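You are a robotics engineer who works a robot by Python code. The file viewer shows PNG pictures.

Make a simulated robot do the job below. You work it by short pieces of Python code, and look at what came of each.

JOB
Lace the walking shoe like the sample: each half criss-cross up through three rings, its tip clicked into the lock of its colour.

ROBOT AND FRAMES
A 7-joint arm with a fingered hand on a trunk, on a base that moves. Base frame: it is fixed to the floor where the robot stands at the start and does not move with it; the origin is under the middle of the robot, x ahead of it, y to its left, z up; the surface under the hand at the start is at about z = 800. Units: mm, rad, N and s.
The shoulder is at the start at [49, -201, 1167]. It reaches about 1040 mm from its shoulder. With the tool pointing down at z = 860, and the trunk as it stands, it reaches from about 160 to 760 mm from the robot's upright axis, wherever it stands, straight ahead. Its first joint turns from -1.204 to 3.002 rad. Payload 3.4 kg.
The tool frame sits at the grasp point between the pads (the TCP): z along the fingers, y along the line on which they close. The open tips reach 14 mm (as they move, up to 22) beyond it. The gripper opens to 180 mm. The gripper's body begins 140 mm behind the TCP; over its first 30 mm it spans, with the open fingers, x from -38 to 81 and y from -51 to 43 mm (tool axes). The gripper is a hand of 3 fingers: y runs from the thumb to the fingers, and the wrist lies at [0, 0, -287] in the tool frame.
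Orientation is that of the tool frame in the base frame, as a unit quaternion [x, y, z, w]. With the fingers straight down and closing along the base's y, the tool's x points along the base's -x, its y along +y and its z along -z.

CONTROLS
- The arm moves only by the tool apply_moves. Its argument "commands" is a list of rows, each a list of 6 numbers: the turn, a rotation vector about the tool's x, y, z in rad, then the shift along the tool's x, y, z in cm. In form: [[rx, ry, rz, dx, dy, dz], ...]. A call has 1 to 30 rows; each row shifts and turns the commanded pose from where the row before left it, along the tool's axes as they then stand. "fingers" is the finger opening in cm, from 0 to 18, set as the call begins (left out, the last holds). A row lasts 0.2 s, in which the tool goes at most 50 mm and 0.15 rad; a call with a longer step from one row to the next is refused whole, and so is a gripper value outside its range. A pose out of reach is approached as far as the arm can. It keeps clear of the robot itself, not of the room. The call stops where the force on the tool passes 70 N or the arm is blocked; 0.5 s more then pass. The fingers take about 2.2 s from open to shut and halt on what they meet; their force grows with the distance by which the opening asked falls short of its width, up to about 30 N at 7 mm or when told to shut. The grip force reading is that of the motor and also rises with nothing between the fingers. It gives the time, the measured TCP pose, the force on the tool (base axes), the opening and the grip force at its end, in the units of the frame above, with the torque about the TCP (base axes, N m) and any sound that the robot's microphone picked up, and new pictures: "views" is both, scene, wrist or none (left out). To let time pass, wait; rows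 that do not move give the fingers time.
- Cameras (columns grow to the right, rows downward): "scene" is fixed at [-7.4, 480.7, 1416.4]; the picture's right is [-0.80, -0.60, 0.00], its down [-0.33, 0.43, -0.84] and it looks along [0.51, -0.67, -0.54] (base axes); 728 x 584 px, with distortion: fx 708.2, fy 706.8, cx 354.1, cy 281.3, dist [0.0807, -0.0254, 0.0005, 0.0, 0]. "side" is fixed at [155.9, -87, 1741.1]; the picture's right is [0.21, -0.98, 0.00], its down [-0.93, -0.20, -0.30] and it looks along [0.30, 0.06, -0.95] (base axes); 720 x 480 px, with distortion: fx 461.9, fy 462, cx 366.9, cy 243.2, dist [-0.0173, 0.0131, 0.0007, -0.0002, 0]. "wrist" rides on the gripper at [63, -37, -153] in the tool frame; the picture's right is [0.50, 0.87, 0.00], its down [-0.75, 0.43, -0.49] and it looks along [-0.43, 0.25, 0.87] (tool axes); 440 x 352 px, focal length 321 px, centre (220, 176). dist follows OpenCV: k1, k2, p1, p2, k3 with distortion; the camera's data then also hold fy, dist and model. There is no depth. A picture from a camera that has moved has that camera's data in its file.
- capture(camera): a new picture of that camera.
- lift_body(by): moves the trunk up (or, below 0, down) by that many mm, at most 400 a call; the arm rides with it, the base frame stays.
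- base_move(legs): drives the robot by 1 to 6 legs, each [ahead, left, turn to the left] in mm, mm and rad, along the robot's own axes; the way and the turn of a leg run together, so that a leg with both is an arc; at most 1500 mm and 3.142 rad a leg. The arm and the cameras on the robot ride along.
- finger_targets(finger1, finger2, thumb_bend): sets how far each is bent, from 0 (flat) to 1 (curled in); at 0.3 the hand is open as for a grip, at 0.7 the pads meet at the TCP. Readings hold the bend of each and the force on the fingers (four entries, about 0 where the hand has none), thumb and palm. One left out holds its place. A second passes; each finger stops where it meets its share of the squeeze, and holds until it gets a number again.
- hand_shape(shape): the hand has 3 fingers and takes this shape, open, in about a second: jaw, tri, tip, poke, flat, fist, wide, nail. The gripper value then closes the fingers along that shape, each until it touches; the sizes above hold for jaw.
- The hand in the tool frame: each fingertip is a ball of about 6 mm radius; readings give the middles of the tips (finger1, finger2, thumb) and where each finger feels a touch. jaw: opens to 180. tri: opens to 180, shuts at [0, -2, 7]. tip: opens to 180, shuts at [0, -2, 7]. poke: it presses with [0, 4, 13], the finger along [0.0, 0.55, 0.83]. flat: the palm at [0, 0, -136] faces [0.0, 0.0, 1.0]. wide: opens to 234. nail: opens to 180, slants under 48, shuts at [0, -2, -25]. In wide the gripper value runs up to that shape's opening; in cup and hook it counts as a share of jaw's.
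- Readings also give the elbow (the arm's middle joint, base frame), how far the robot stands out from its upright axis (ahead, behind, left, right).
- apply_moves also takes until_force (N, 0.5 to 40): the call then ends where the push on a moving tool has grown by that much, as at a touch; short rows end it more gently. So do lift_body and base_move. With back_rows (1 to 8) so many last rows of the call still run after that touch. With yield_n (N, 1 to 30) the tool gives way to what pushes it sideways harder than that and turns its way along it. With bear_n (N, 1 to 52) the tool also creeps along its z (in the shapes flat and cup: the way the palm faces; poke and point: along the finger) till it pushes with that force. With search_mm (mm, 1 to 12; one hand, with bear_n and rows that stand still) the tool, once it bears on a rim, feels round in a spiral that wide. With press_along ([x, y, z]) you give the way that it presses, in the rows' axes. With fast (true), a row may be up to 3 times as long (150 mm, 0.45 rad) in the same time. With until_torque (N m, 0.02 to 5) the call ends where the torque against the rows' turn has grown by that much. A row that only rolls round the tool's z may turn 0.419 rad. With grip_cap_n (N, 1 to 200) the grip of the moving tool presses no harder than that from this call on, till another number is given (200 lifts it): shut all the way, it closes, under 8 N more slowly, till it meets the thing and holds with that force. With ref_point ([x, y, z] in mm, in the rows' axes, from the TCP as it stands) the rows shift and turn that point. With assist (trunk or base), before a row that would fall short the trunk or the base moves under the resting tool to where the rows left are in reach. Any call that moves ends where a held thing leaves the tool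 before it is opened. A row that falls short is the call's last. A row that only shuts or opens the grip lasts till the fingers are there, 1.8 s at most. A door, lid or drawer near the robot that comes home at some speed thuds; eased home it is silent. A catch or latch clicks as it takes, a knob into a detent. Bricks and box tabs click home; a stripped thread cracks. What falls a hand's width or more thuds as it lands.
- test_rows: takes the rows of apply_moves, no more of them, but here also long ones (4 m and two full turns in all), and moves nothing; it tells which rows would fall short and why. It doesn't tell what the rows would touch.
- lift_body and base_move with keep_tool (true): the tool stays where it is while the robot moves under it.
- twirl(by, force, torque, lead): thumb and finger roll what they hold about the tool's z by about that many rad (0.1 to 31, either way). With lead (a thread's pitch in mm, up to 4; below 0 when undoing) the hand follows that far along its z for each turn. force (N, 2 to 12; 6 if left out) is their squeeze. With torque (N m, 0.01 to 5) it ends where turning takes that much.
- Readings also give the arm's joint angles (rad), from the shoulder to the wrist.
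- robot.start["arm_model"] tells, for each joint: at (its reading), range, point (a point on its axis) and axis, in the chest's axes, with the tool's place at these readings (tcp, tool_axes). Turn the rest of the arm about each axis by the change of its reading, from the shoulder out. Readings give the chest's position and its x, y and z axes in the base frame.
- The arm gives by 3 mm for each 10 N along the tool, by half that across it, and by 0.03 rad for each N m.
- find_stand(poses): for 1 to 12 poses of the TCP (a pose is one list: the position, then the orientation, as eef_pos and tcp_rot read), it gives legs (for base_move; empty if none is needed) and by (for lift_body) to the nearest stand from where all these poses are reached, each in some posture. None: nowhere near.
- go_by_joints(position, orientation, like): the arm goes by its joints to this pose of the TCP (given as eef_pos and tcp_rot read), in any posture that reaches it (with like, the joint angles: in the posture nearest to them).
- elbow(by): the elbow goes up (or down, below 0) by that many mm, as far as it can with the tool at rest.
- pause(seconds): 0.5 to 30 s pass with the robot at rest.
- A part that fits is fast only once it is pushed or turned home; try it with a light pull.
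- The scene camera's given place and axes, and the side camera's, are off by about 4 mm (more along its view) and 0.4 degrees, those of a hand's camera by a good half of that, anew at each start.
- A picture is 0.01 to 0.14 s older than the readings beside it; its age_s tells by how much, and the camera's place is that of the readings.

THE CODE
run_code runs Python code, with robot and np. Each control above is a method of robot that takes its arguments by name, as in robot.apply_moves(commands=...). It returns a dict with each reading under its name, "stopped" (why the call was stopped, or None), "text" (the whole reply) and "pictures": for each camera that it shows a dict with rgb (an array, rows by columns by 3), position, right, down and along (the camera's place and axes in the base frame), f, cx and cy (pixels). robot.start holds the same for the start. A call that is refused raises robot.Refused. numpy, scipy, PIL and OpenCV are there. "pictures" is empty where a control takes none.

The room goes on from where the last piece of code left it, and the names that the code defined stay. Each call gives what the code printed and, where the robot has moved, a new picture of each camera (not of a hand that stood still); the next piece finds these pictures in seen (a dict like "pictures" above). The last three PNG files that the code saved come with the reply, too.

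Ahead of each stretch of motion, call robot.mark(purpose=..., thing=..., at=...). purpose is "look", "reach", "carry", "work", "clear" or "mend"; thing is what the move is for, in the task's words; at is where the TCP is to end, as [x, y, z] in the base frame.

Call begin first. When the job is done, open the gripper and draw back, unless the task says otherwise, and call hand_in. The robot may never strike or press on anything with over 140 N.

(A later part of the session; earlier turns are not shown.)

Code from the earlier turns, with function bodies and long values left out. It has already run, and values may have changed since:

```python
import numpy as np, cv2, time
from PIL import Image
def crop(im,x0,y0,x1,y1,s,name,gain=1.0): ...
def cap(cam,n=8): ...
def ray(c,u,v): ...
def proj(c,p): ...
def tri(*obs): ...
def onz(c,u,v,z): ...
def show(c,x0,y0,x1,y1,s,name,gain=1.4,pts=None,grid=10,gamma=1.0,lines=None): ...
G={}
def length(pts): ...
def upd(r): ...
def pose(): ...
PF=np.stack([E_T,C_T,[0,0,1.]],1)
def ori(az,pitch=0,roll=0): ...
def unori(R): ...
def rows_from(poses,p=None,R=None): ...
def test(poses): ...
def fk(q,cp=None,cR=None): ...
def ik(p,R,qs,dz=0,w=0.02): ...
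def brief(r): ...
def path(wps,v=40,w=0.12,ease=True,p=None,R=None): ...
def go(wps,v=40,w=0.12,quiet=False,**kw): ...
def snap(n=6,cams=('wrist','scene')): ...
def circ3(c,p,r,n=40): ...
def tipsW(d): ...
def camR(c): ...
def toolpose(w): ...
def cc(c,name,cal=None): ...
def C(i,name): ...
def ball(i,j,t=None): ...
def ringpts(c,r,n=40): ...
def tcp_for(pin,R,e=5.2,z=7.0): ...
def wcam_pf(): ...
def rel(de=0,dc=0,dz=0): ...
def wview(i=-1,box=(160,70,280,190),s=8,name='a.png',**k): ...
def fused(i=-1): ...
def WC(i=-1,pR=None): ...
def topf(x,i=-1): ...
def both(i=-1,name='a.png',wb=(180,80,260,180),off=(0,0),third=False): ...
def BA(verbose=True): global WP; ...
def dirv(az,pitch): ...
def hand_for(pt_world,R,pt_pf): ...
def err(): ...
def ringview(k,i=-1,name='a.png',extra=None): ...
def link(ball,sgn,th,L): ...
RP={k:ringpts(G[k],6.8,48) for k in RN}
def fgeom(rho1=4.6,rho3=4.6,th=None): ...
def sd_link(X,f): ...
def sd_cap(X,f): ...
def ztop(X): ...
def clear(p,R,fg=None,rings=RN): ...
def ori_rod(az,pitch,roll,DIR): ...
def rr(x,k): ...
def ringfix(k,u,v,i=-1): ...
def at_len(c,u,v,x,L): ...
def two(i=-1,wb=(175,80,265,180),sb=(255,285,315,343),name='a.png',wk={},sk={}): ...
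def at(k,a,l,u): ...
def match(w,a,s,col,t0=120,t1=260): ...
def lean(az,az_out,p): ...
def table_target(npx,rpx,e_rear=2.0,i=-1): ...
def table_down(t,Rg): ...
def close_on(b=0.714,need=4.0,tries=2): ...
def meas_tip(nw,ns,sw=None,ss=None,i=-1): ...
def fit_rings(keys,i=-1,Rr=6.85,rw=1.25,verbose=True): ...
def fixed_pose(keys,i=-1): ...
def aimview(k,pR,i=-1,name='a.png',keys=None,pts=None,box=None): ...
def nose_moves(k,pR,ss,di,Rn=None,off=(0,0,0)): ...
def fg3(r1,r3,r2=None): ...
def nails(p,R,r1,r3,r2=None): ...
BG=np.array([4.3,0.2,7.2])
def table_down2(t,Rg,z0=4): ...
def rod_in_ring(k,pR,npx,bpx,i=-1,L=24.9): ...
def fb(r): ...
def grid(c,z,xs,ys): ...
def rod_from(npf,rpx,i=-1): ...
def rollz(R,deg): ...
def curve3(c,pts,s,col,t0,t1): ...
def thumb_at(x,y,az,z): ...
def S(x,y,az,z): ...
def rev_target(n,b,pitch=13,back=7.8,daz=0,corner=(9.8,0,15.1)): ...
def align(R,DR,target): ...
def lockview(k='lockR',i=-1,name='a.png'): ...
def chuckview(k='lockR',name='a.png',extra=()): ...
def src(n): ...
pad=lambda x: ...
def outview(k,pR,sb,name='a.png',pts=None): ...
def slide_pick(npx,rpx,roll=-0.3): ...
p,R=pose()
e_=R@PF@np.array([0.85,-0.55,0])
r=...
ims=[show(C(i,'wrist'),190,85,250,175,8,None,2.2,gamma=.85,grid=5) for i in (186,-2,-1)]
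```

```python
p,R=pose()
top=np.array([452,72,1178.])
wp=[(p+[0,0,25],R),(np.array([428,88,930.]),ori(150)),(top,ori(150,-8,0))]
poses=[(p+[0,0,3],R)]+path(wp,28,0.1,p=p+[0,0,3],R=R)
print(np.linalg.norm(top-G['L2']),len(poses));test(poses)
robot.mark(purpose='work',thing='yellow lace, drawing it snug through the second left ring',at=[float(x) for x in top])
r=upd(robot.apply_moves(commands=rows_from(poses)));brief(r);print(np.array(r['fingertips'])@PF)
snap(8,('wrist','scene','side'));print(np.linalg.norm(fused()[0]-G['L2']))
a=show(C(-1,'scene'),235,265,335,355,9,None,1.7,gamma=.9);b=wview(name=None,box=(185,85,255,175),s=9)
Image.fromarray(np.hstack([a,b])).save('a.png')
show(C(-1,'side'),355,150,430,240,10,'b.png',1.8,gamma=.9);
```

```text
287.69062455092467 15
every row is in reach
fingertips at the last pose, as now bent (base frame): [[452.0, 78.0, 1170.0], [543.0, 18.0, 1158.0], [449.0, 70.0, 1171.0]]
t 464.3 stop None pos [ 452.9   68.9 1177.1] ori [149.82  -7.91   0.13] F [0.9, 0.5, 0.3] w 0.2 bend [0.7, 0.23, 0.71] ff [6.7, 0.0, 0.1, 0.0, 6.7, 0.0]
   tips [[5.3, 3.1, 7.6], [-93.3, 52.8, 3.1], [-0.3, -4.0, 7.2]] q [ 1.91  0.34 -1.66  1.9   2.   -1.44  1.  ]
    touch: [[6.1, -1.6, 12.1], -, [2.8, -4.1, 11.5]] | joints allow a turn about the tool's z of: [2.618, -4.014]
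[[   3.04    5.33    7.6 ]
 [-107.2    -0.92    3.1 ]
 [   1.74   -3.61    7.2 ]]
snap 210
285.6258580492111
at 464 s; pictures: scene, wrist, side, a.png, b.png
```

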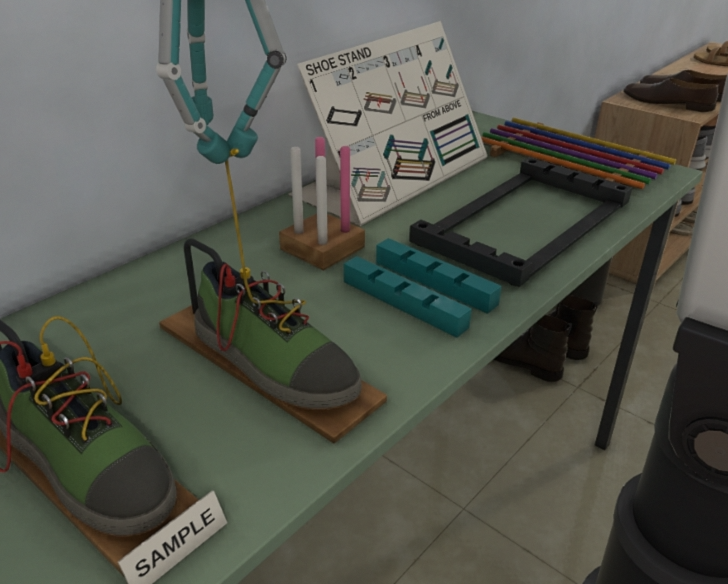

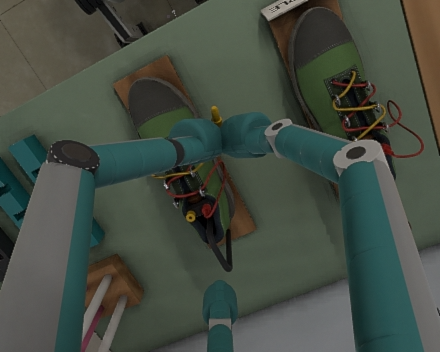

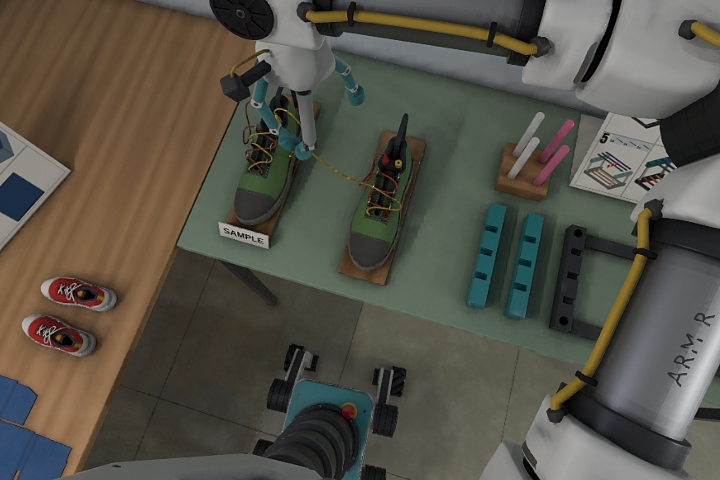

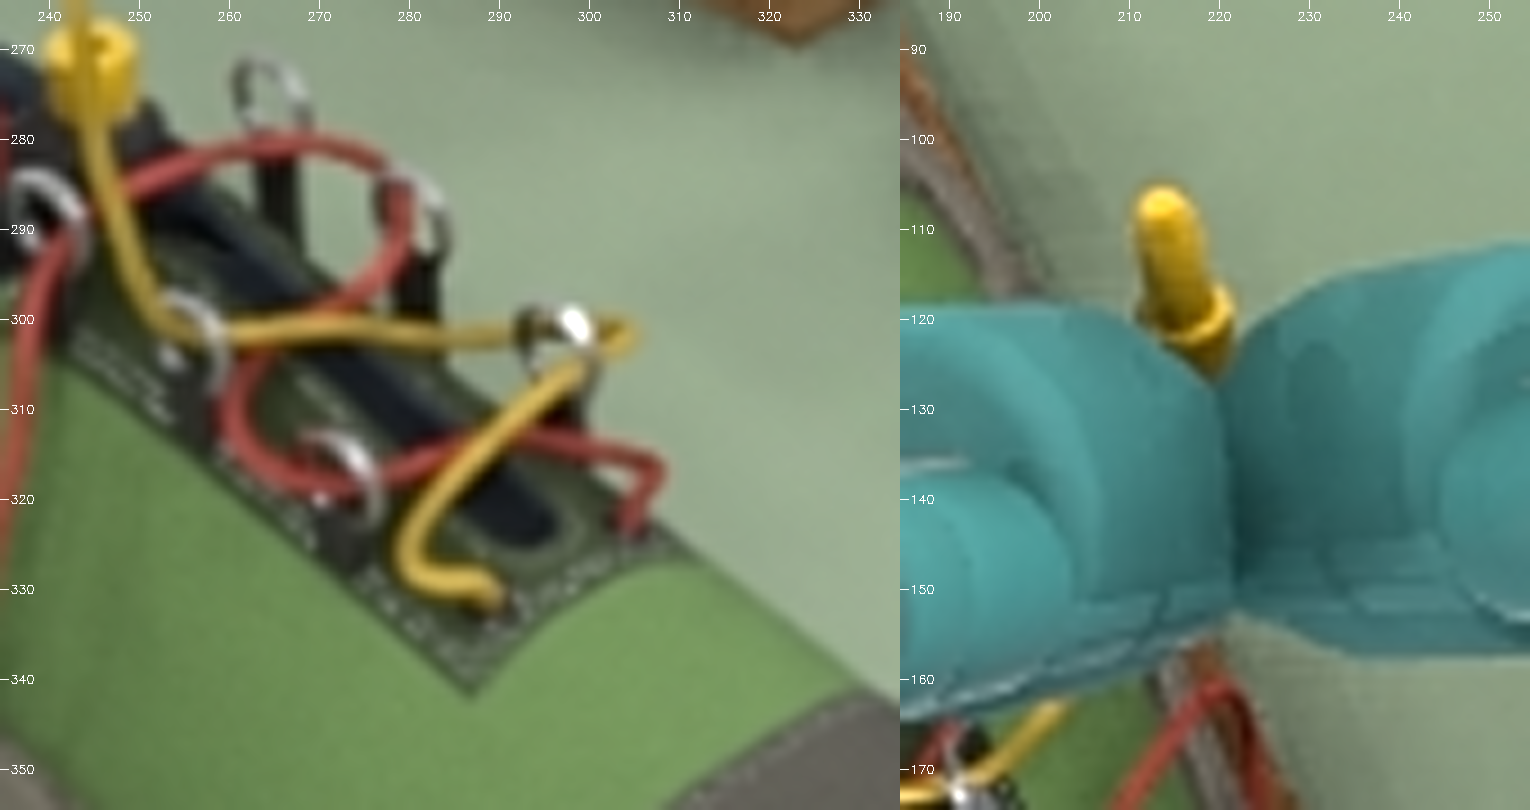

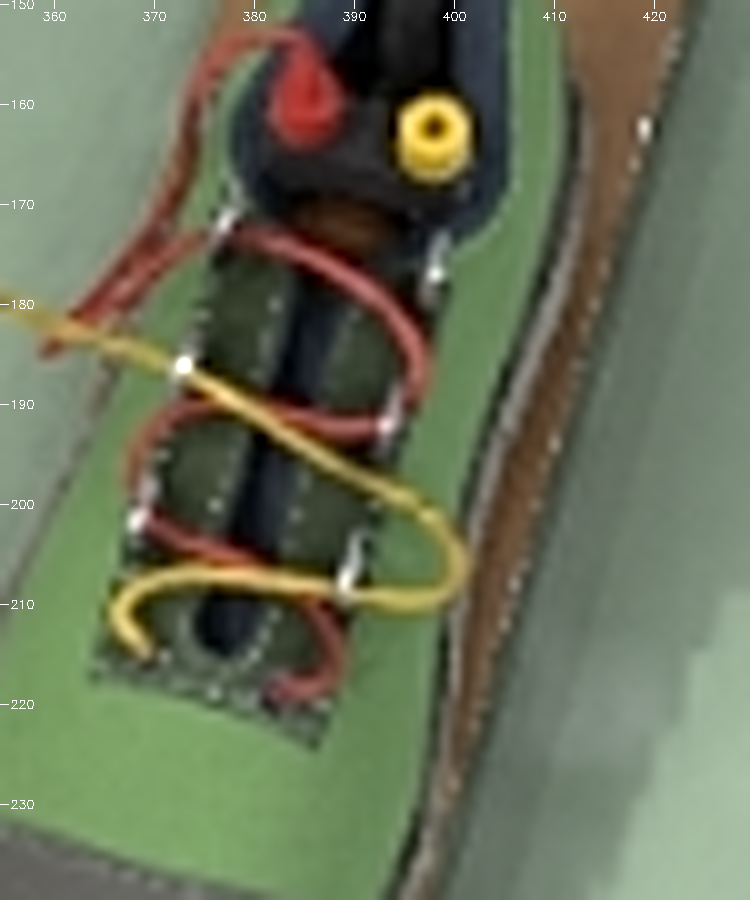

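```python
p,R=pose();u=(p-G['L2']);u/=np.linalg.norm(u)
r=go([(p+30*u,ori(148,-12,0))],v=9,quiet=True);print(np.array(r['fingertips'])@PF,r['finger forces'])
snap(8,('wrist','scene','side'));print(np.linalg.norm(fused()[0]-G['L2']))
a=show(C(-1,'scene'),235,265,335,355,9,None,1.7,gamma=.9);b=wview(name=None,box=(185,85,255,175),s=9)
Image.fromarray(np.hstack([a,b])).save('a.png')
show(C(-1,'side'),355,150,430,240,10,'b.png',1.8,gamma=.9);
```

```text
[[   3.04    5.33    7.6 ]
 [-107.2    -0.92    3.1 ]
 [   1.74   -3.61    7.2 ]] [6.6, 0.0, 0.0, 0.2, 6.9, 0.0]
snap 211
316.8552517455203
at 466 s; pictures: scene, wrist, side, a.png, b.png
```

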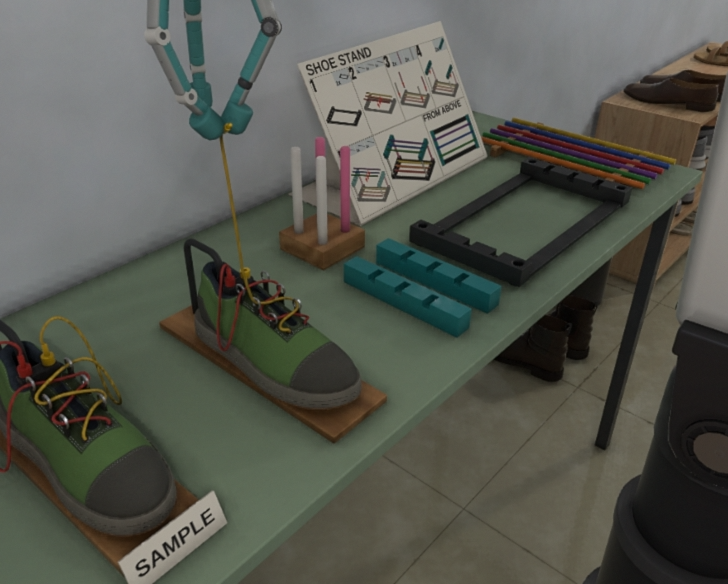

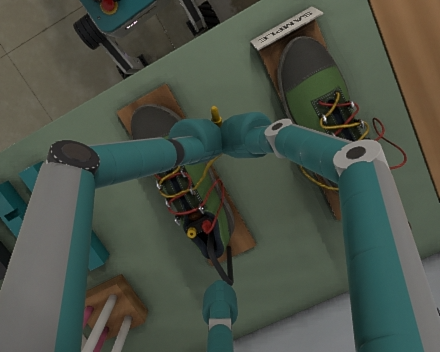

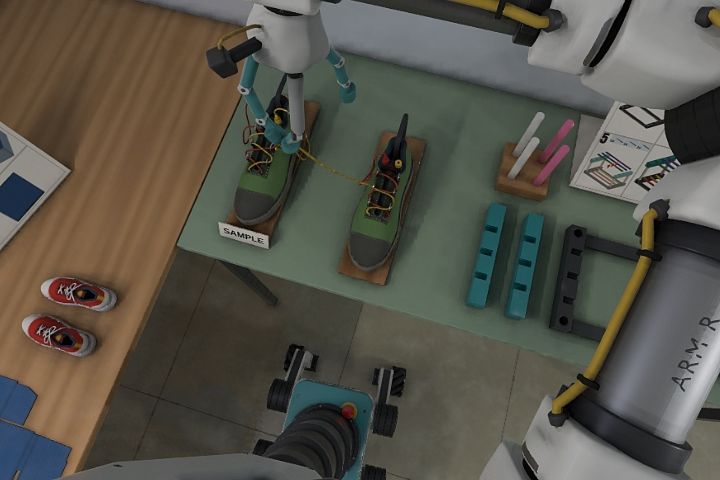

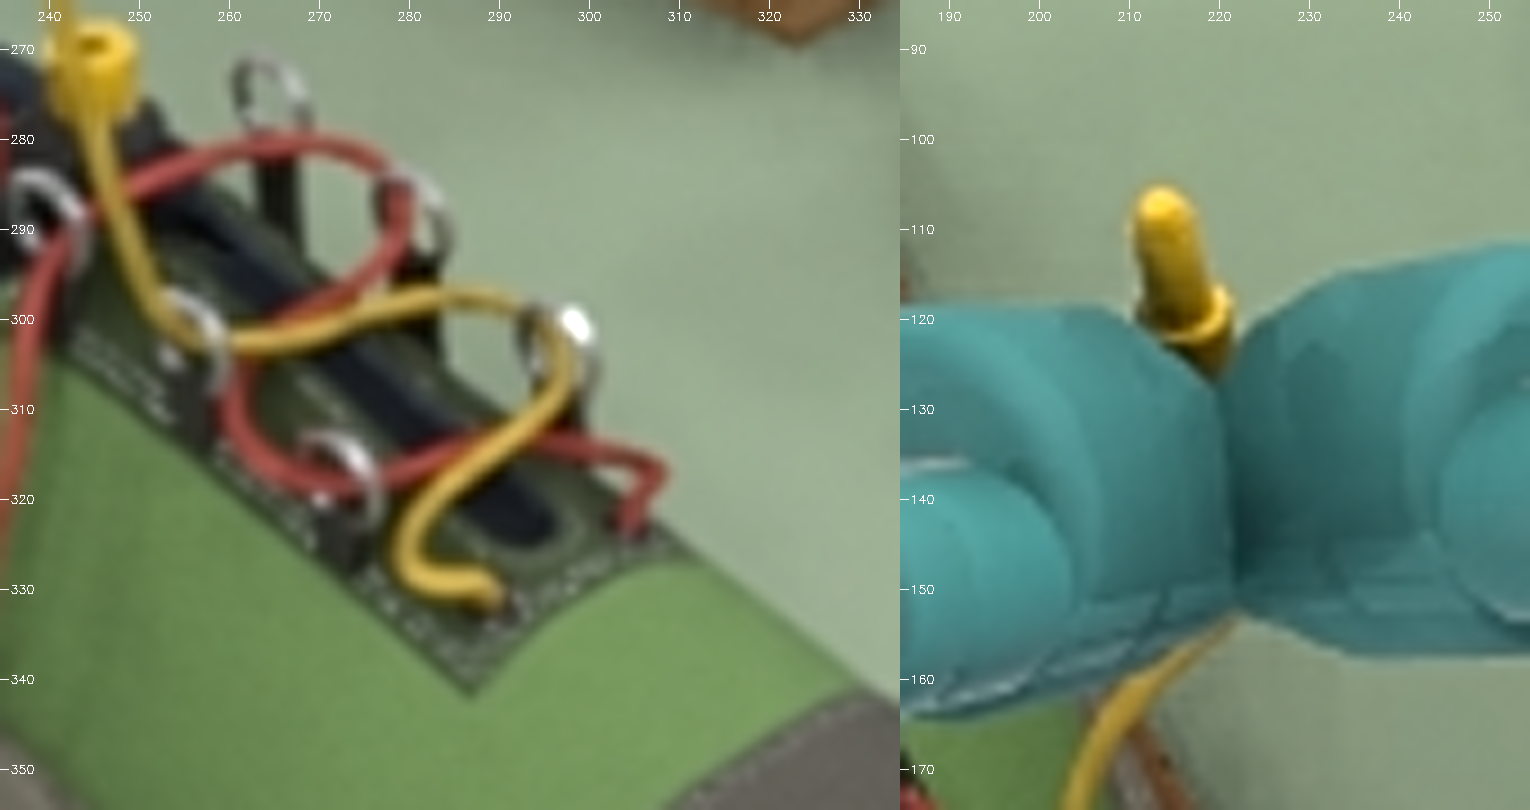

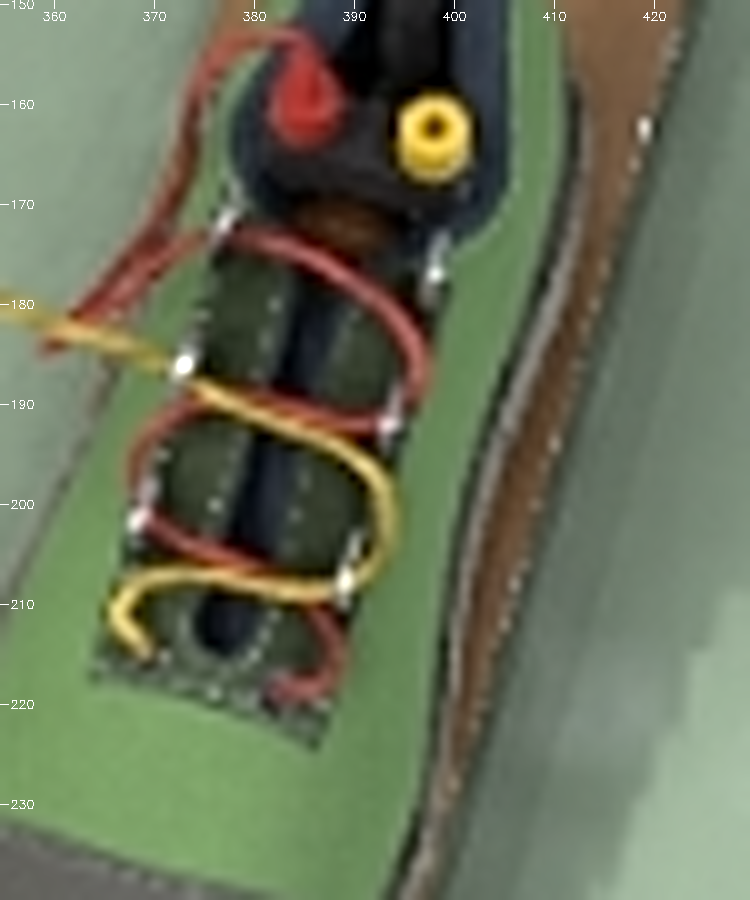

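```python
both(off=(-5,-8))
s=C(-1,'scene');sd=C(-1,'side')
for uv in [(397,186),(395.5,182.3),(392.5,179.2),(389,176.6),(385,174.5),(381,173.2)]:
    x,sc,q=match(sd,uv,s,'r',885,935);print(uv,'R3',rr(x,'R3'),round(float(sc)),q)
```

```text
(397, 186) R3 [-16.25  -3.11  -3.93] 35 [275.16 282.01]
(395.5, 182.3) R3 [-10.39   1.61  -2.02] 34 [269.27 280.6 ]
(392.5, 179.2) R3 [-6.18  8.85 -0.92] 39 [262.83 280.97]
(389, 176.6) R3 [-2.34 16.91 -1.79] 44 [256.16 282.99]
(385, 174.5) R3 [-0.35 25.55 -1.46] 49 [250.01 284.95]
(381, 173.2) R3 [ 10.76  36.07 -23.49] 36 [239.36 299.35]
at 466 s; pictures: a.png
```

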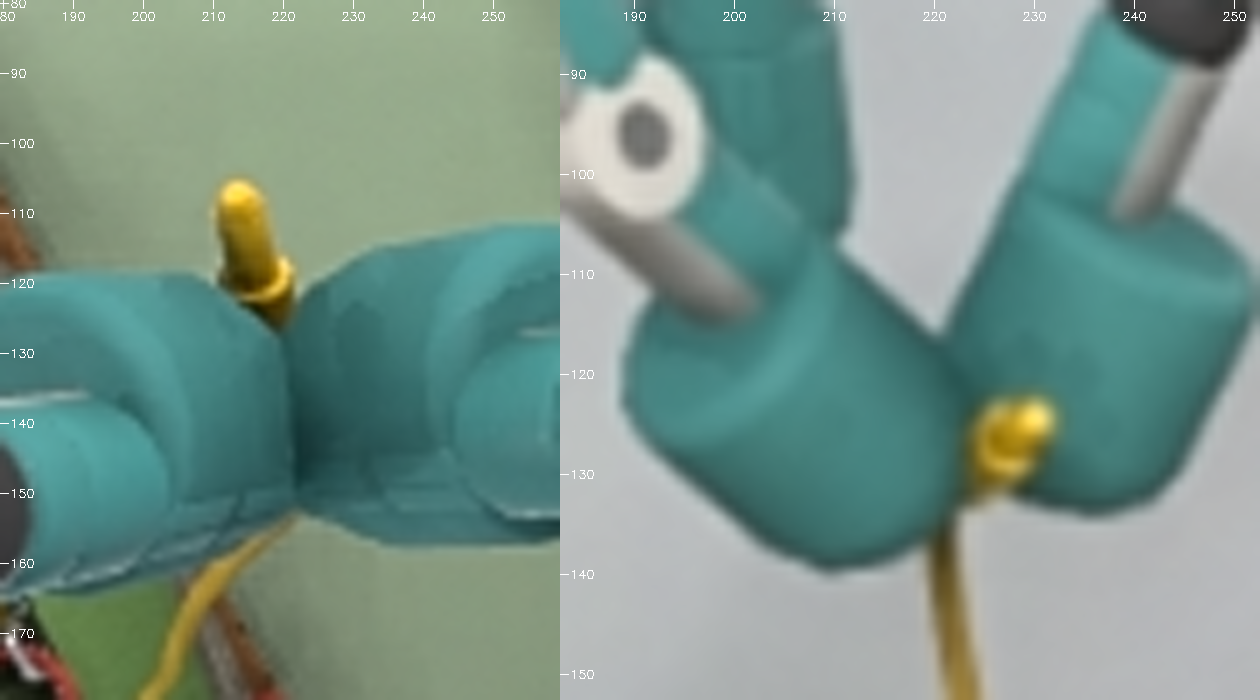

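```python
N1=meas_tip((213.4,105.2),(230.5,124.2),(216.5,120.2),(227.5,126.7))
t_=np.linspace(0,6.28,12,endpoint=False)
RP['tipR']=np.array([G['lockR']+[1.8*np.cos(a),1.8*np.sin(a),z] for a in t_ for z in (2,6,10,14,17,20)])
print(RP.keys())
NOSE=(N1+np.array([25.1,-2.75,5.8]))/2
REAR=np.array([3.1,0.9,14.0]);DIR=(NOSE-REAR)/np.linalg.norm(NOSE-REAR);print(NOSE,DIR)
k='R3'
for azr in (270,276,282):
  for pitr in (-4,3):
    for ro in (8,15):
        Ri=ori_rod(azr,pitr,ro,DIR);di=dirv(azr,pitr);out=[]
        for s_ in (-7,11):
            p_,R_=hand_for(G[k]+s_*di,Ri,NOSE);c_=clear(p_,R_,fg=fg3(6,4,107),rings=['R2','R3','L2','L3','lockY','tipR']);out.append([v[0] for v in c_.values()])
        print(azr,pitr,ro,np.round(unori(Ri)),out,[np.round(x).tolist() for x in nails(p_,R_,6,4)])
```

```text
nose [24.51 -3.11  6.78] [0.3, 0.3]
step [15.36 -1.75  9.87] [0.4, 0.4] 9.751991193132334 [ 0.94 -0.14 -0.32]
dict_keys(['L1', 'L2', 'L3', 'R1', 'R2', 'R3', 'lockR', 'lockY', 'tipR'])
[24.8  -2.93  6.29] [ 0.93 -0.16 -0.33]
270 -4 8 [264.  17.   9.] [[16.2, 15.0, 14.7, 5.6, 17.1, 16.6, 10.5], [9.3, 1.6, 29.3, 23.5, 14.5, 26.9, 11.9]] [[10.0, 11.0], [12.0, 11.0]]
270 -4 15 [266.  17.  16.] [[13.5, 15.0, 13.9, 5.7, 19.4, 18.6, 9.9], [6.5, 1.6, 28.9, 23.6, 16.1, 27.7, 11.4]] [[10.0, 10.0], [13.0, 11.0]]
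270 3 8 [263.  24.   8.] [[16.5, 14.5, 16.7, 6.7, 17.9, 17.8, 13.8], [9.5, 1.0, 30.3, 24.5, 14.9, 27.5, 13.3]] [[12.0, 13.0], [14.0, 12.0]]
270 3 15 [266.  24.  16.] [[13.7, 14.4, 15.8, 6.9, 20.1, 19.7, 13.2], [6.7, 1.0, 29.8, 24.6, 16.4, 28.3, 12.8]] [[11.0, 12.0], [15.0, 12.0]]
276 -4 8 [270.  17.   9.] [[14.3, 15.3, 13.4, 5.7, 18.6, 17.2, 10.9], [8.9, 1.8, 29.4, 23.3, 15.0, 27.5, 12.3]] [[11.0, 11.0], [12.0, 11.0]]
276 -4 15 [272.  17.  16.] [[11.4, 15.2, 12.8, 5.8, 20.9, 19.6, 10.3], [6.2, 1.7, 29.1, 23.5, 16.7, 28.6, 11.7]] [[10.0, 11.0], [13.0, 11.0]]
276 3 8 [269.  24.   8.] [[14.8, 14.7, 15.4, 6.8, 19.2, 18.6, 14.2], [9.3, 1.2, 30.5, 24.3, 15.2, 28.2, 13.6]] [[12.0, 13.0], [14.0, 12.0]]
276 3 15 [272.  24.  16.] [[12.0, 14.6, 14.7, 7.1, 21.4, 20.9, 13.6], [6.7, 1.1, 30.1, 24.5, 16.9, 29.1, 13.1]] [[12.0, 13.0], [15.0, 12.0]]
282 -4 8 [276.  17.   9.] [[12.5, 15.5, 12.6, 6.0, 20.0, 17.6, 11.2], [8.6, 1.7, 29.7, 23.3, 15.4, 27.5, 12.5]] [[11.0, 12.0], [12.0, 11.0]]
282 -4 15 [278.  17.  16.] [[9.6, 15.3, 12.2, 6.3, 22.4, 20.4, 10.6], [6.2, 1.5, 29.5, 23.5, 17.3, 29.0, 12.1]] [[11.0, 11.0], [13.0, 11.0]]
282 3 8 [275.  24.   8.] [[13.3, 14.9, 14.8, 7.3, 20.3, 19.1, 14.6], [9.3, 1.3, 30.8, 24.2, 15.5, 28.5, 13.9]] [[12.0, 14.0], [14.0, 12.0]]
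282 3 15 [278.  24.  16.] [[10.5, 14.7, 14.2, 7.8, 22.7, 21.7, 14.0], [6.9, 1.2, 30.5, 24.5, 17.3, 29.7, 13.5]] [[12.0, 13.0], [15.0, 12.0]]
at 466 s; pictures: none, as the robot has not moved
```

```python
di=dirv(278,-1);Ri=ori_rod(278,-1,11,DIR);print(unori(Ri))
E0=np.zeros(3)
wp=[(np.array([485,75,1095.]),ori(188,-2,0)),(np.array([524,42,1005.]),ori(238,10,5)),hand_for(at(k,-12,34,38),ori_rod(279,-2,10,DIR),NOSE)]
poses=path(wp,26,0.13);print(len(poses));test(poses)
robot.mark(purpose='carry',thing='yellow tip to the third right ring',at=[float(x) for x in hand_for(G[k]-6*di,Ri,NOSE)[0]])
r=upd(robot.apply_moves(commands=rows_from(poses)))
snap(4,('wrist',));E0=err()
wp=[hand_for(at(k,-9,15,18)-E0,Ri,NOSE),hand_for(at(k,-6,10,7)-E0,Ri,NOSE)]
poses=path(wp,12,0.1)+[hand_for(at(k,-3,7.5,3)-E0,Ri,NOSE),hand_for(G[k]-6*di+[0,0,0.5]-E0,Ri,NOSE)]
for p_,R_ in poses: print(np.round(p_),[v[0] for v in clear(p_,R_,fg=fg3(6,4,107),rings=['R2','R3','L2','L3','lockY','tipR']).values()])
if min(r['finger forces'][0],r['finger forces'][4])>4:
    r=upd(robot.apply_moves(commands=rows_from(poses)))
brief(r)
snap(6,('wrist','scene','side'))
pR=fixed_pose(['R1','R2','R3'])
aimview(k,pR,keys=['R1','R2','R3'],box=(135,55,320,190))
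s=C(-1,'scene');show(s,195,245,315,385,8,'b.png',1.8,gamma=0.9,pts=proj(s,pR[0]+pR[1]@PF@NOSE));
```

```text
[272.64  19.98  11.73]
19
every row is in reach
fingertips at the last pose, as now bent (base frame): [[534.0, -7.0, 966.0], [533.0, 96.0, 1006.0], [543.0, -6.0, 968.0]]
snap 212
[537. -10. 971.] [55.3, 55.7, 34.1, 31.0, 61.3, 39.6, 52.5]
[538. -18. 964.] [45.1, 45.5, 26.4, 22.7, 52.1, 33.2, 43.6]
[539. -25. 957.] [35.1, 35.2, 20.3, 15.8, 43.3, 28.5, 34.9]
[540. -30. 948.] [25.2, 25.7, 15.0, 9.3, 34.1, 24.2, 25.4]
[541. -32. 944.] [20.4, 21.2, 13.2, 7.1, 29.4, 22.5, 20.5]
[544. -35. 940.] [15.6, 17.0, 13.8, 6.7, 23.9, 20.6, 15.7]
[546. -37. 937.] [12.6, 14.4, 14.7, 7.5, 20.5, 20.0, 12.7]
t 472.6 stop None pos [547.5 -37.6 937.9] ori [272.42  19.97  11.43] F [-0.5, 1.0, 0.0] w 0.2 bend [0.7, 0.23, 0.71] ff [7.2, 0.1, 0.0, 0.0, 7.6, 0.0]
   tips [[6.3, 2.2, 6.5], [-93.3, 52.8, 3.1], [-0.3, -4.0, 7.2]] q [ 1.53  0.72 -2.01  2.02  1.16 -0.79 -1.17]
    touch: [[7.0, -1.1, 11.6], -, [2.2, -3.9, 13.2]] | joints allow a turn about the tool's z of: [4.363, -2.094]
snap 213
rings seen shifted by (cam) [-0.47  0.5  -0.35] world [0.35 0.04 0.69] score 139.0
nose rel ring [-0.72  5.35  0.51]
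at 473 s; pictures: scene, wrist, side, a.png, b.png
```

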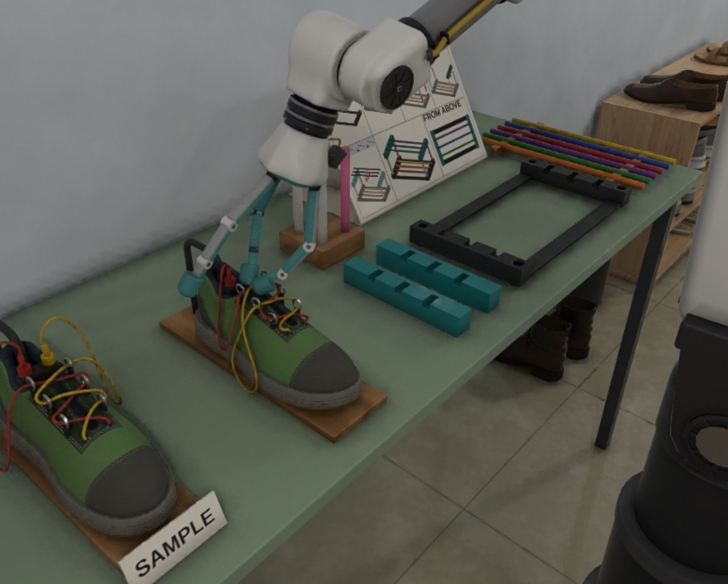

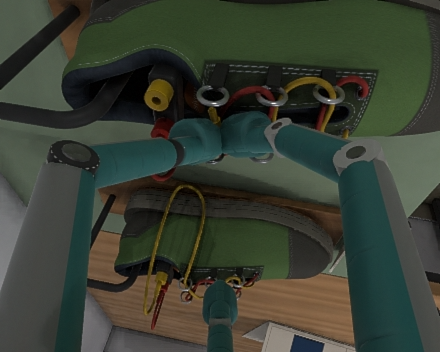

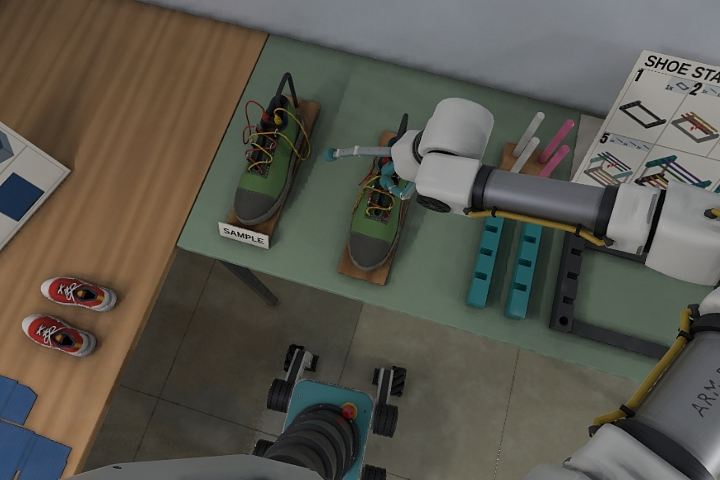

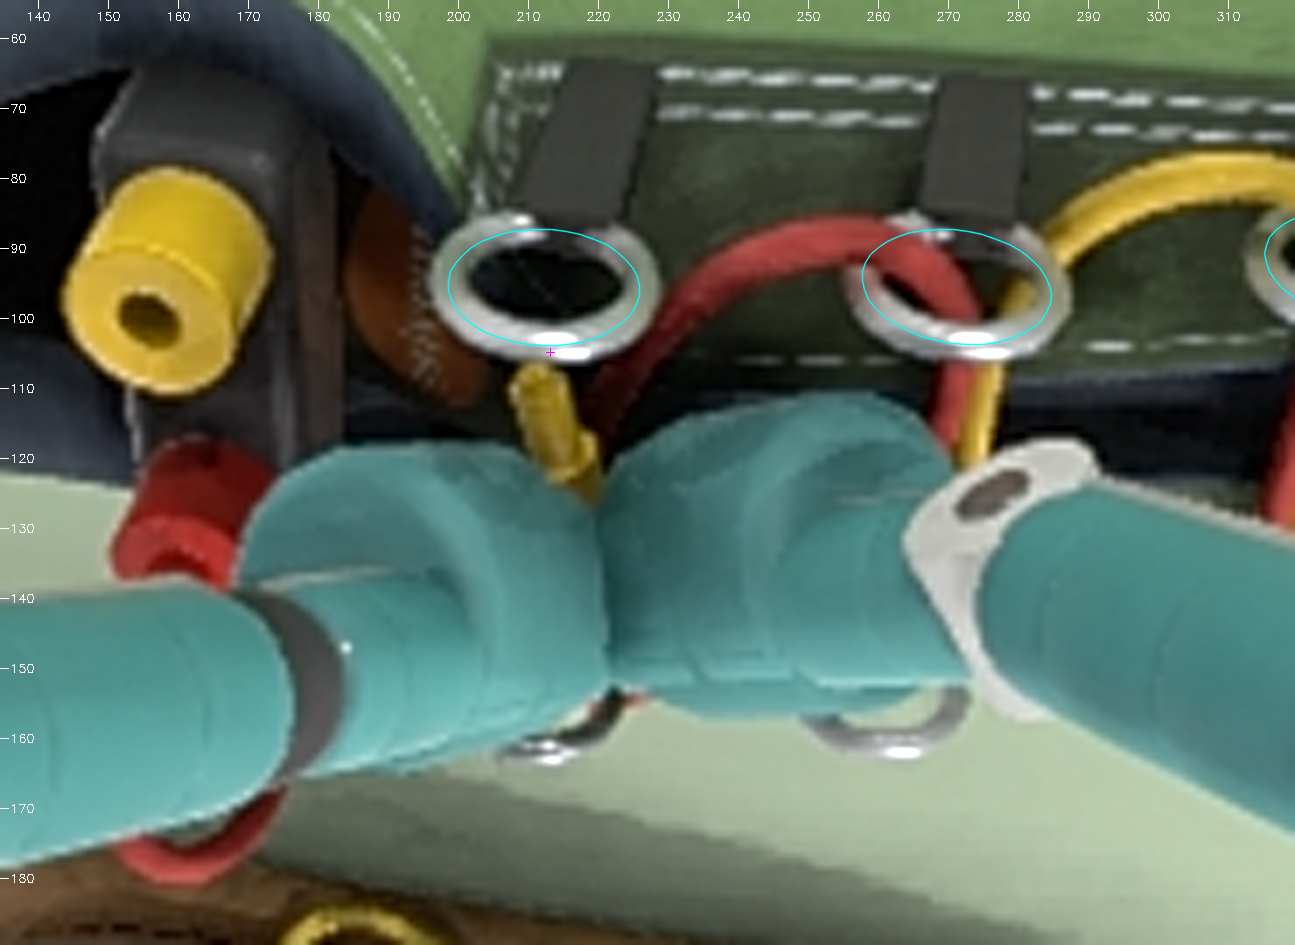

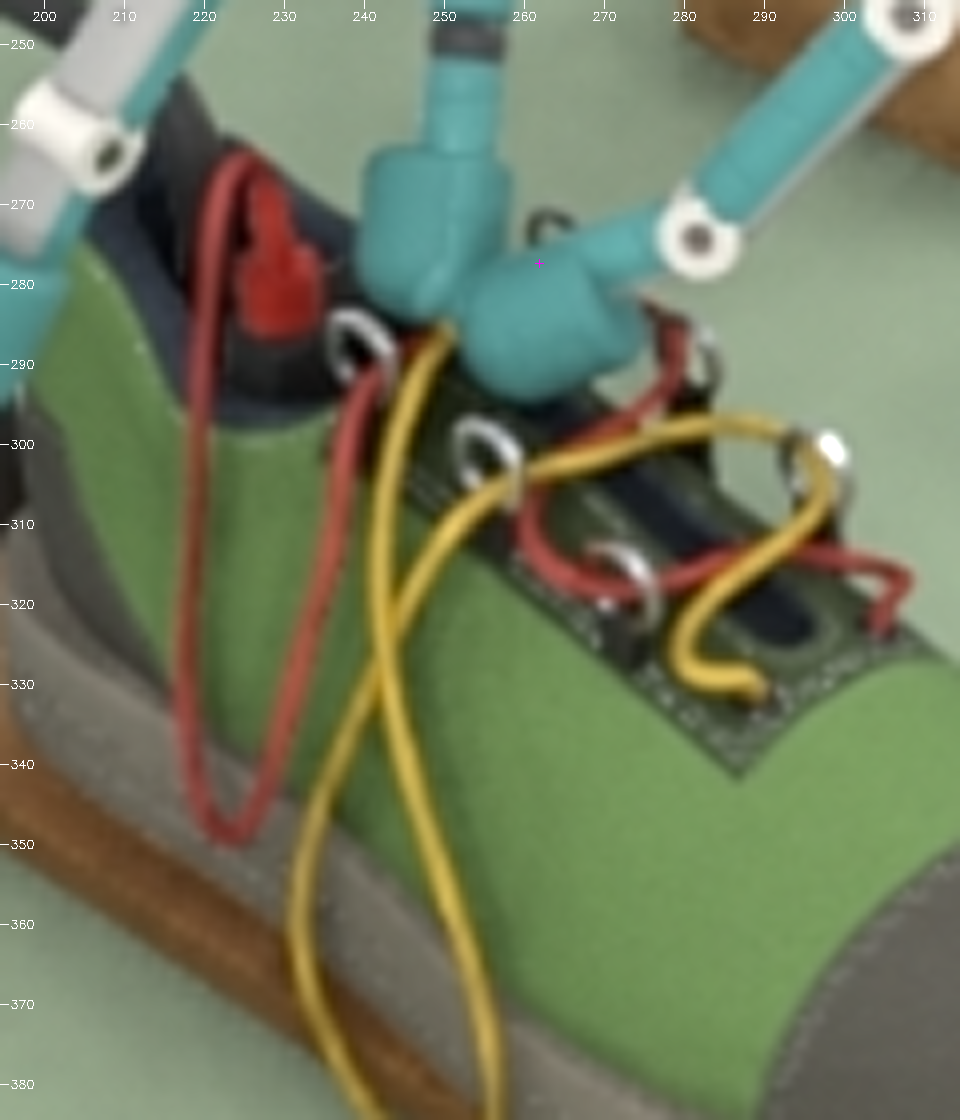

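```python
w=WC(-1,pR);o_,d_=ray(w,210.6,106.3);n0=pR[0]+pR[1]@PF@NOSE;n1=o_+d_*((n0-o_)@d_-0.4)
NOSE=(n1-pR[0])@pR[1]@PF;REAR=np.array([3.3,0.7,14.0]);DIR=(NOSE-REAR)/np.linalg.norm(NOSE-REAR);print(NOSE,rr(n1,k))
dw=pR[1]@PF@DIR;print('rod now',np.degrees(np.arctan2(dw[1],dw[0]))%360,-np.degrees(np.arcsin(dw[2])))
di=dirv(279,-2);Ri=ori_rod(279,-2,11,DIR);print(unori(Ri))
P=nose_moves(k,pR,[-3.5],di,Ri,off=(0,0,-0.3))+nose_moves(k,pR,[-1,2,5,8,10],di,Ri,off=(0,0,-0.9))+nose_moves(k,pR,[11.5],di,Ri,off=(0,0,-1.5))
E0=pR[0]-pose()[0];print([v[0] for v in clear(P[-1][0]+E0,P[-1][1],fg=fg3(6.5,4,107),rings=['R2','R3','lockY']).values()])
robot.mark(purpose='work',thing='yellow tip through the third right ring',at=[float(x) for x in P[-1][0]])
r=upd(robot.apply_moves(commands=rows_from(P),until_force=2.5));brief(r)
snap(6,('wrist','scene'))
pR=fixed_pose(['R1','R2','R3','L2','L3'])
aimview(k,pR,keys=['R1','R2','R3','L2','L3'],box=(140,75,300,195))
s=C(-1,'scene');show(s,230,250,300,320,14,'b.png',1.8,gamma=0.9,pts=proj(s,pR[0]+pR[1]@PF@NOSE));
```

```text
[24.23 -4.23  5.65] [0.39 5.72 1.54]
rod now 280.38114106193535 -3.641616925994747
[271.32  21.69  12.04]
[5.6, -0.4, 15.5, 11.2]
t 474.4 stop None pos [548.6 -53.5 936.2] ori [271.17  21.77  12.04] F [-0.8, -0.6, 0.3] w 0.2 bend [0.7, 0.23, 0.71] ff [7.3, 0.0, 0.0, 0.1, 7.5, 0.1]
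   tips [[6.3, 2.2, 6.5], [-93.3, 52.8, 3.1], [-0.3, -4.0, 7.2]] q [ 1.51  0.77 -2.01  2.04  1.14 -0.76 -1.18]
    touch: [[6.2, -1.2, 11.9], -, [3.4, -3.5, 13.0]] | joints allow a turn about the tool's z of: [4.363, -2.094]
snap 214
rings seen shifted by (cam) [-0.61  0.84 -0.78] world [ 0.37 -0.12  1.24] score 101.4
nose rel ring [ 2.32 -9.95 -1.56]
at 474 s; pictures: scene, wrist, side, a.png, b.png
```

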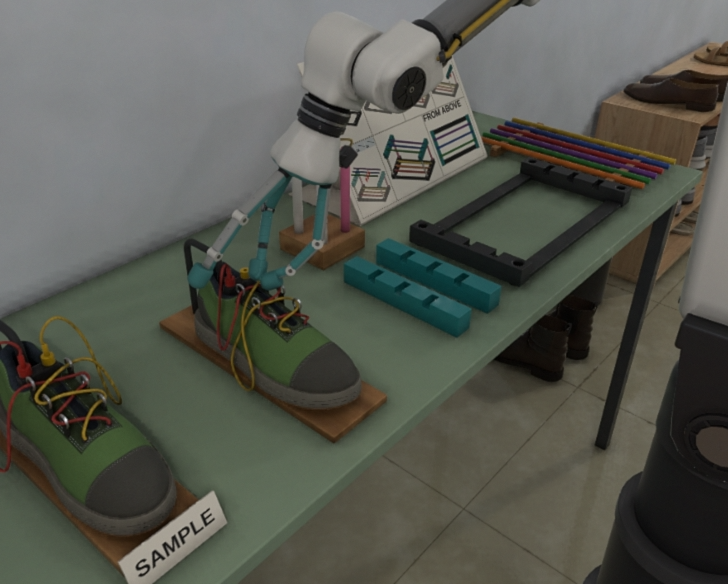

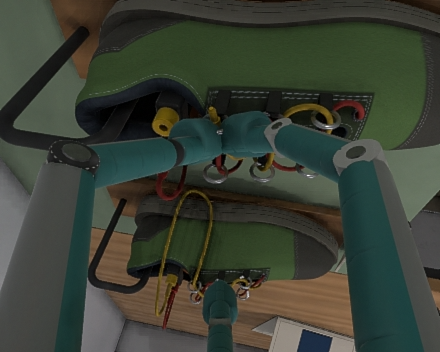

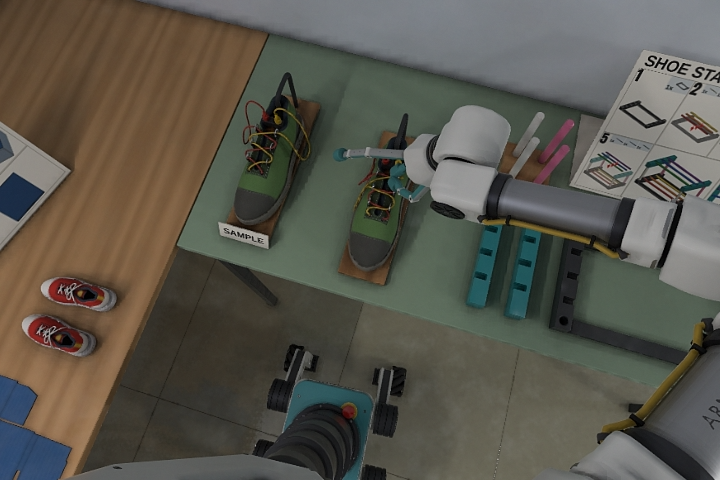

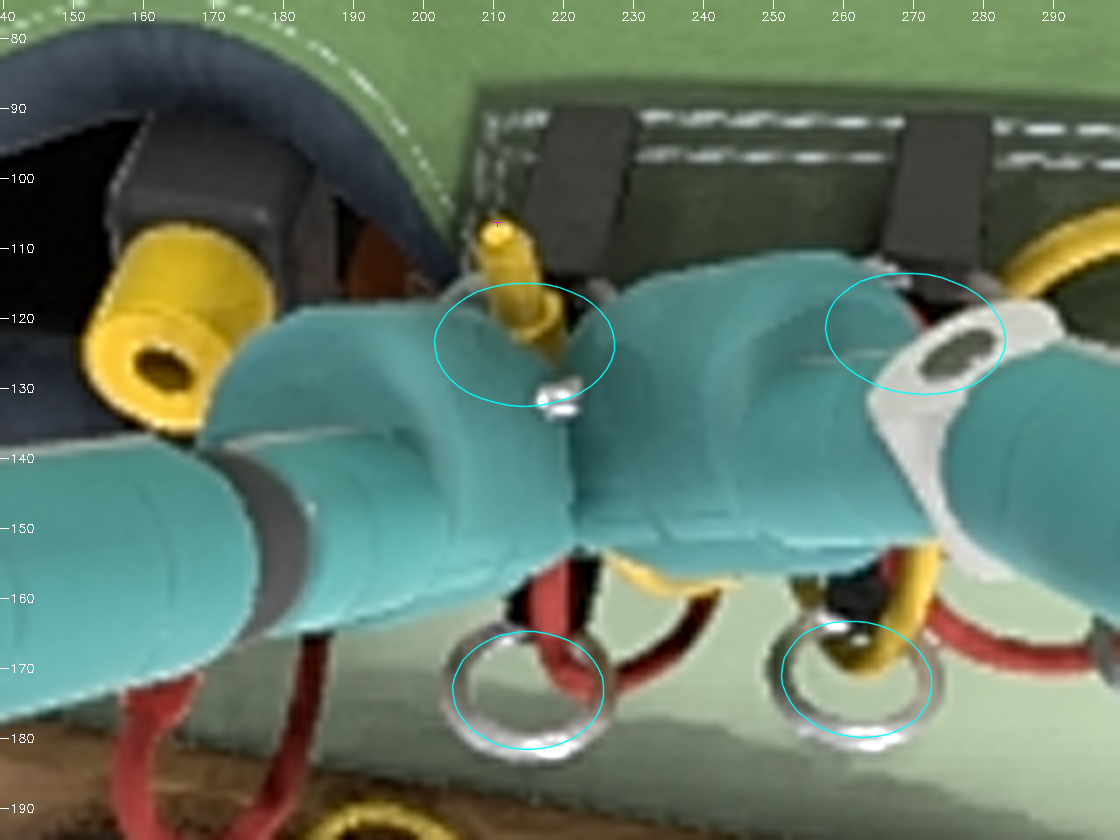

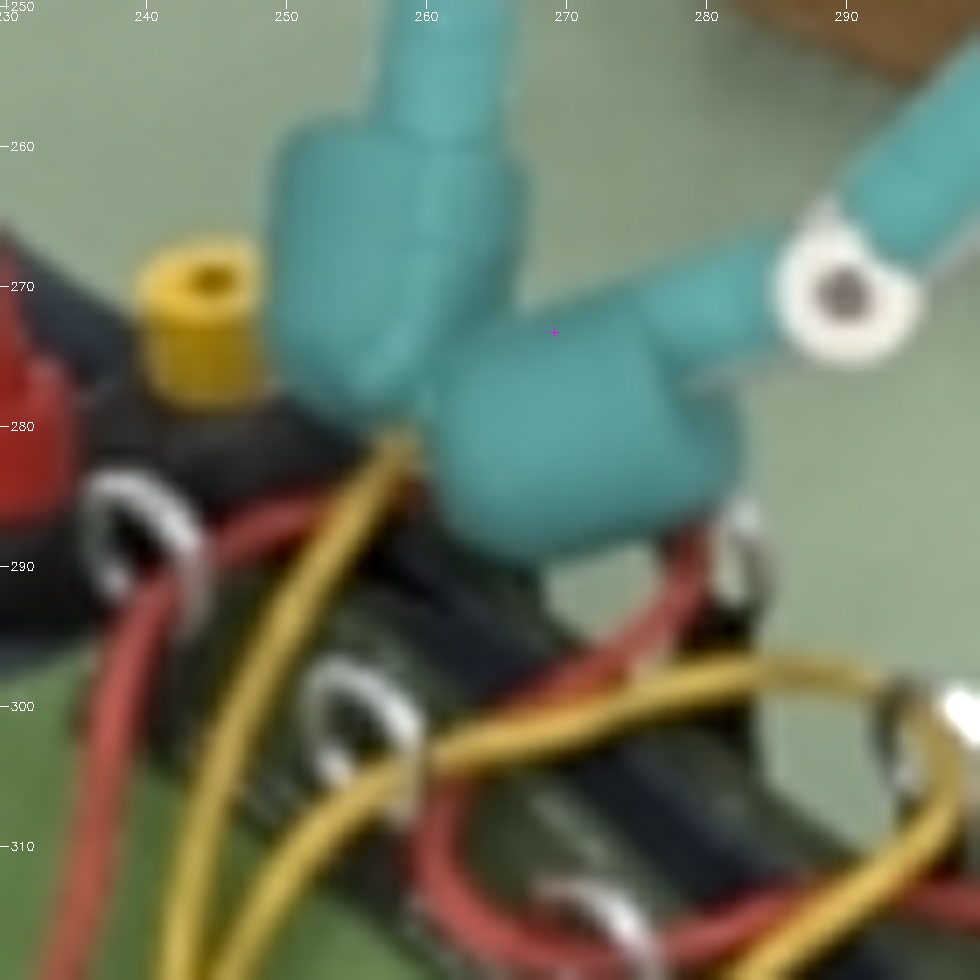

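```python
p,R=pose()
r=upd(robot.apply_moves(commands=rows_from([(p+f*di+[0,0,-0.2*f],R) for f in (0.7,1.3)]),until_force=2.5));brief(r)
r=upd(robot.finger_targets(finger1=0.692,thumb_bend=0.692));brief(r);print(np.array(r['fingertips'])@PF)
snap(4,('wrist',))
snap(8,('wrist','scene','side'))
pR=fixed_pose(['R1','R2','R3','L2','L3'])
aimview(k,pR,keys=['R1','R2','R3','L2','L3'],box=(170,85,280,195))
a=show(C(-1,'scene'),230,255,295,320,12,None,1.8,gamma=0.9,grid=5);b=show(C(-1,'side'),355,150,420,215,12,None,1.8,gamma=.9,grid=5)
Image.fromarray(np.hstack([a,b])).save('b.png')
print('balls',rr(pR[0]+pR[1]@PF@BG,k))
```

```text
t 475.1 stop None pos [549.1 -55.5 935.1] ori [271.17  21.77  12.04] F [-0.1, -0.4, 0.0] w 0.2 bend [0.7, 0.23, 0.71] ff [7.4, 0.0, 0.0, 0.0, 7.9, 0.0]
   tips [[6.3, 2.2, 6.5], [-93.3, 52.8, 3.1], [-0.3, -4.0, 7.2]] q [ 1.52  0.78 -2.01  2.04  1.14 -0.76 -1.18]
    touch: [[6.7, -0.9, 11.3], -, [4.2, -4.6, 11.7]] | joints allow a turn about the tool's z of: [4.363, -2.094]
t 476.4 stop None pos [549.  -55.7 935.2] ori [271.17  21.77  12.04] F [0.7, 0.9, 0.6] w 0.2 bend [0.69, 0.23, 0.71] ff [0.0, 0.1, 0.0, 0.0, 1.9, 0.0]
   tips [[5.6, 4.6, 8.0], [-93.3, 52.8, 3.1], [0.8, -5.6, 7.6]] q [ 1.52  0.78 -2.01  2.04  1.14 -0.76 -1.18]
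    mean force: [0.26, 1.25, 0.49] | touch: [-, -, [3.7, -4.5, 5.3]]
[[   2.55    6.78    8.  ]
 [-107.2    -0.92    3.1 ]
 [   3.49   -4.45    7.6 ]]
snap 215
snap 216
rings seen shifted by (cam) [-0.92 -0.17 -0.89] world [ 0.77 -0.85  0.59] score 89.8
nose rel ring [  2.69 -11.77  -1.51]
balls [-3.06  7.2   3.59]
at 476 s; pictures: scene, wrist, side, a.png, b.png
```

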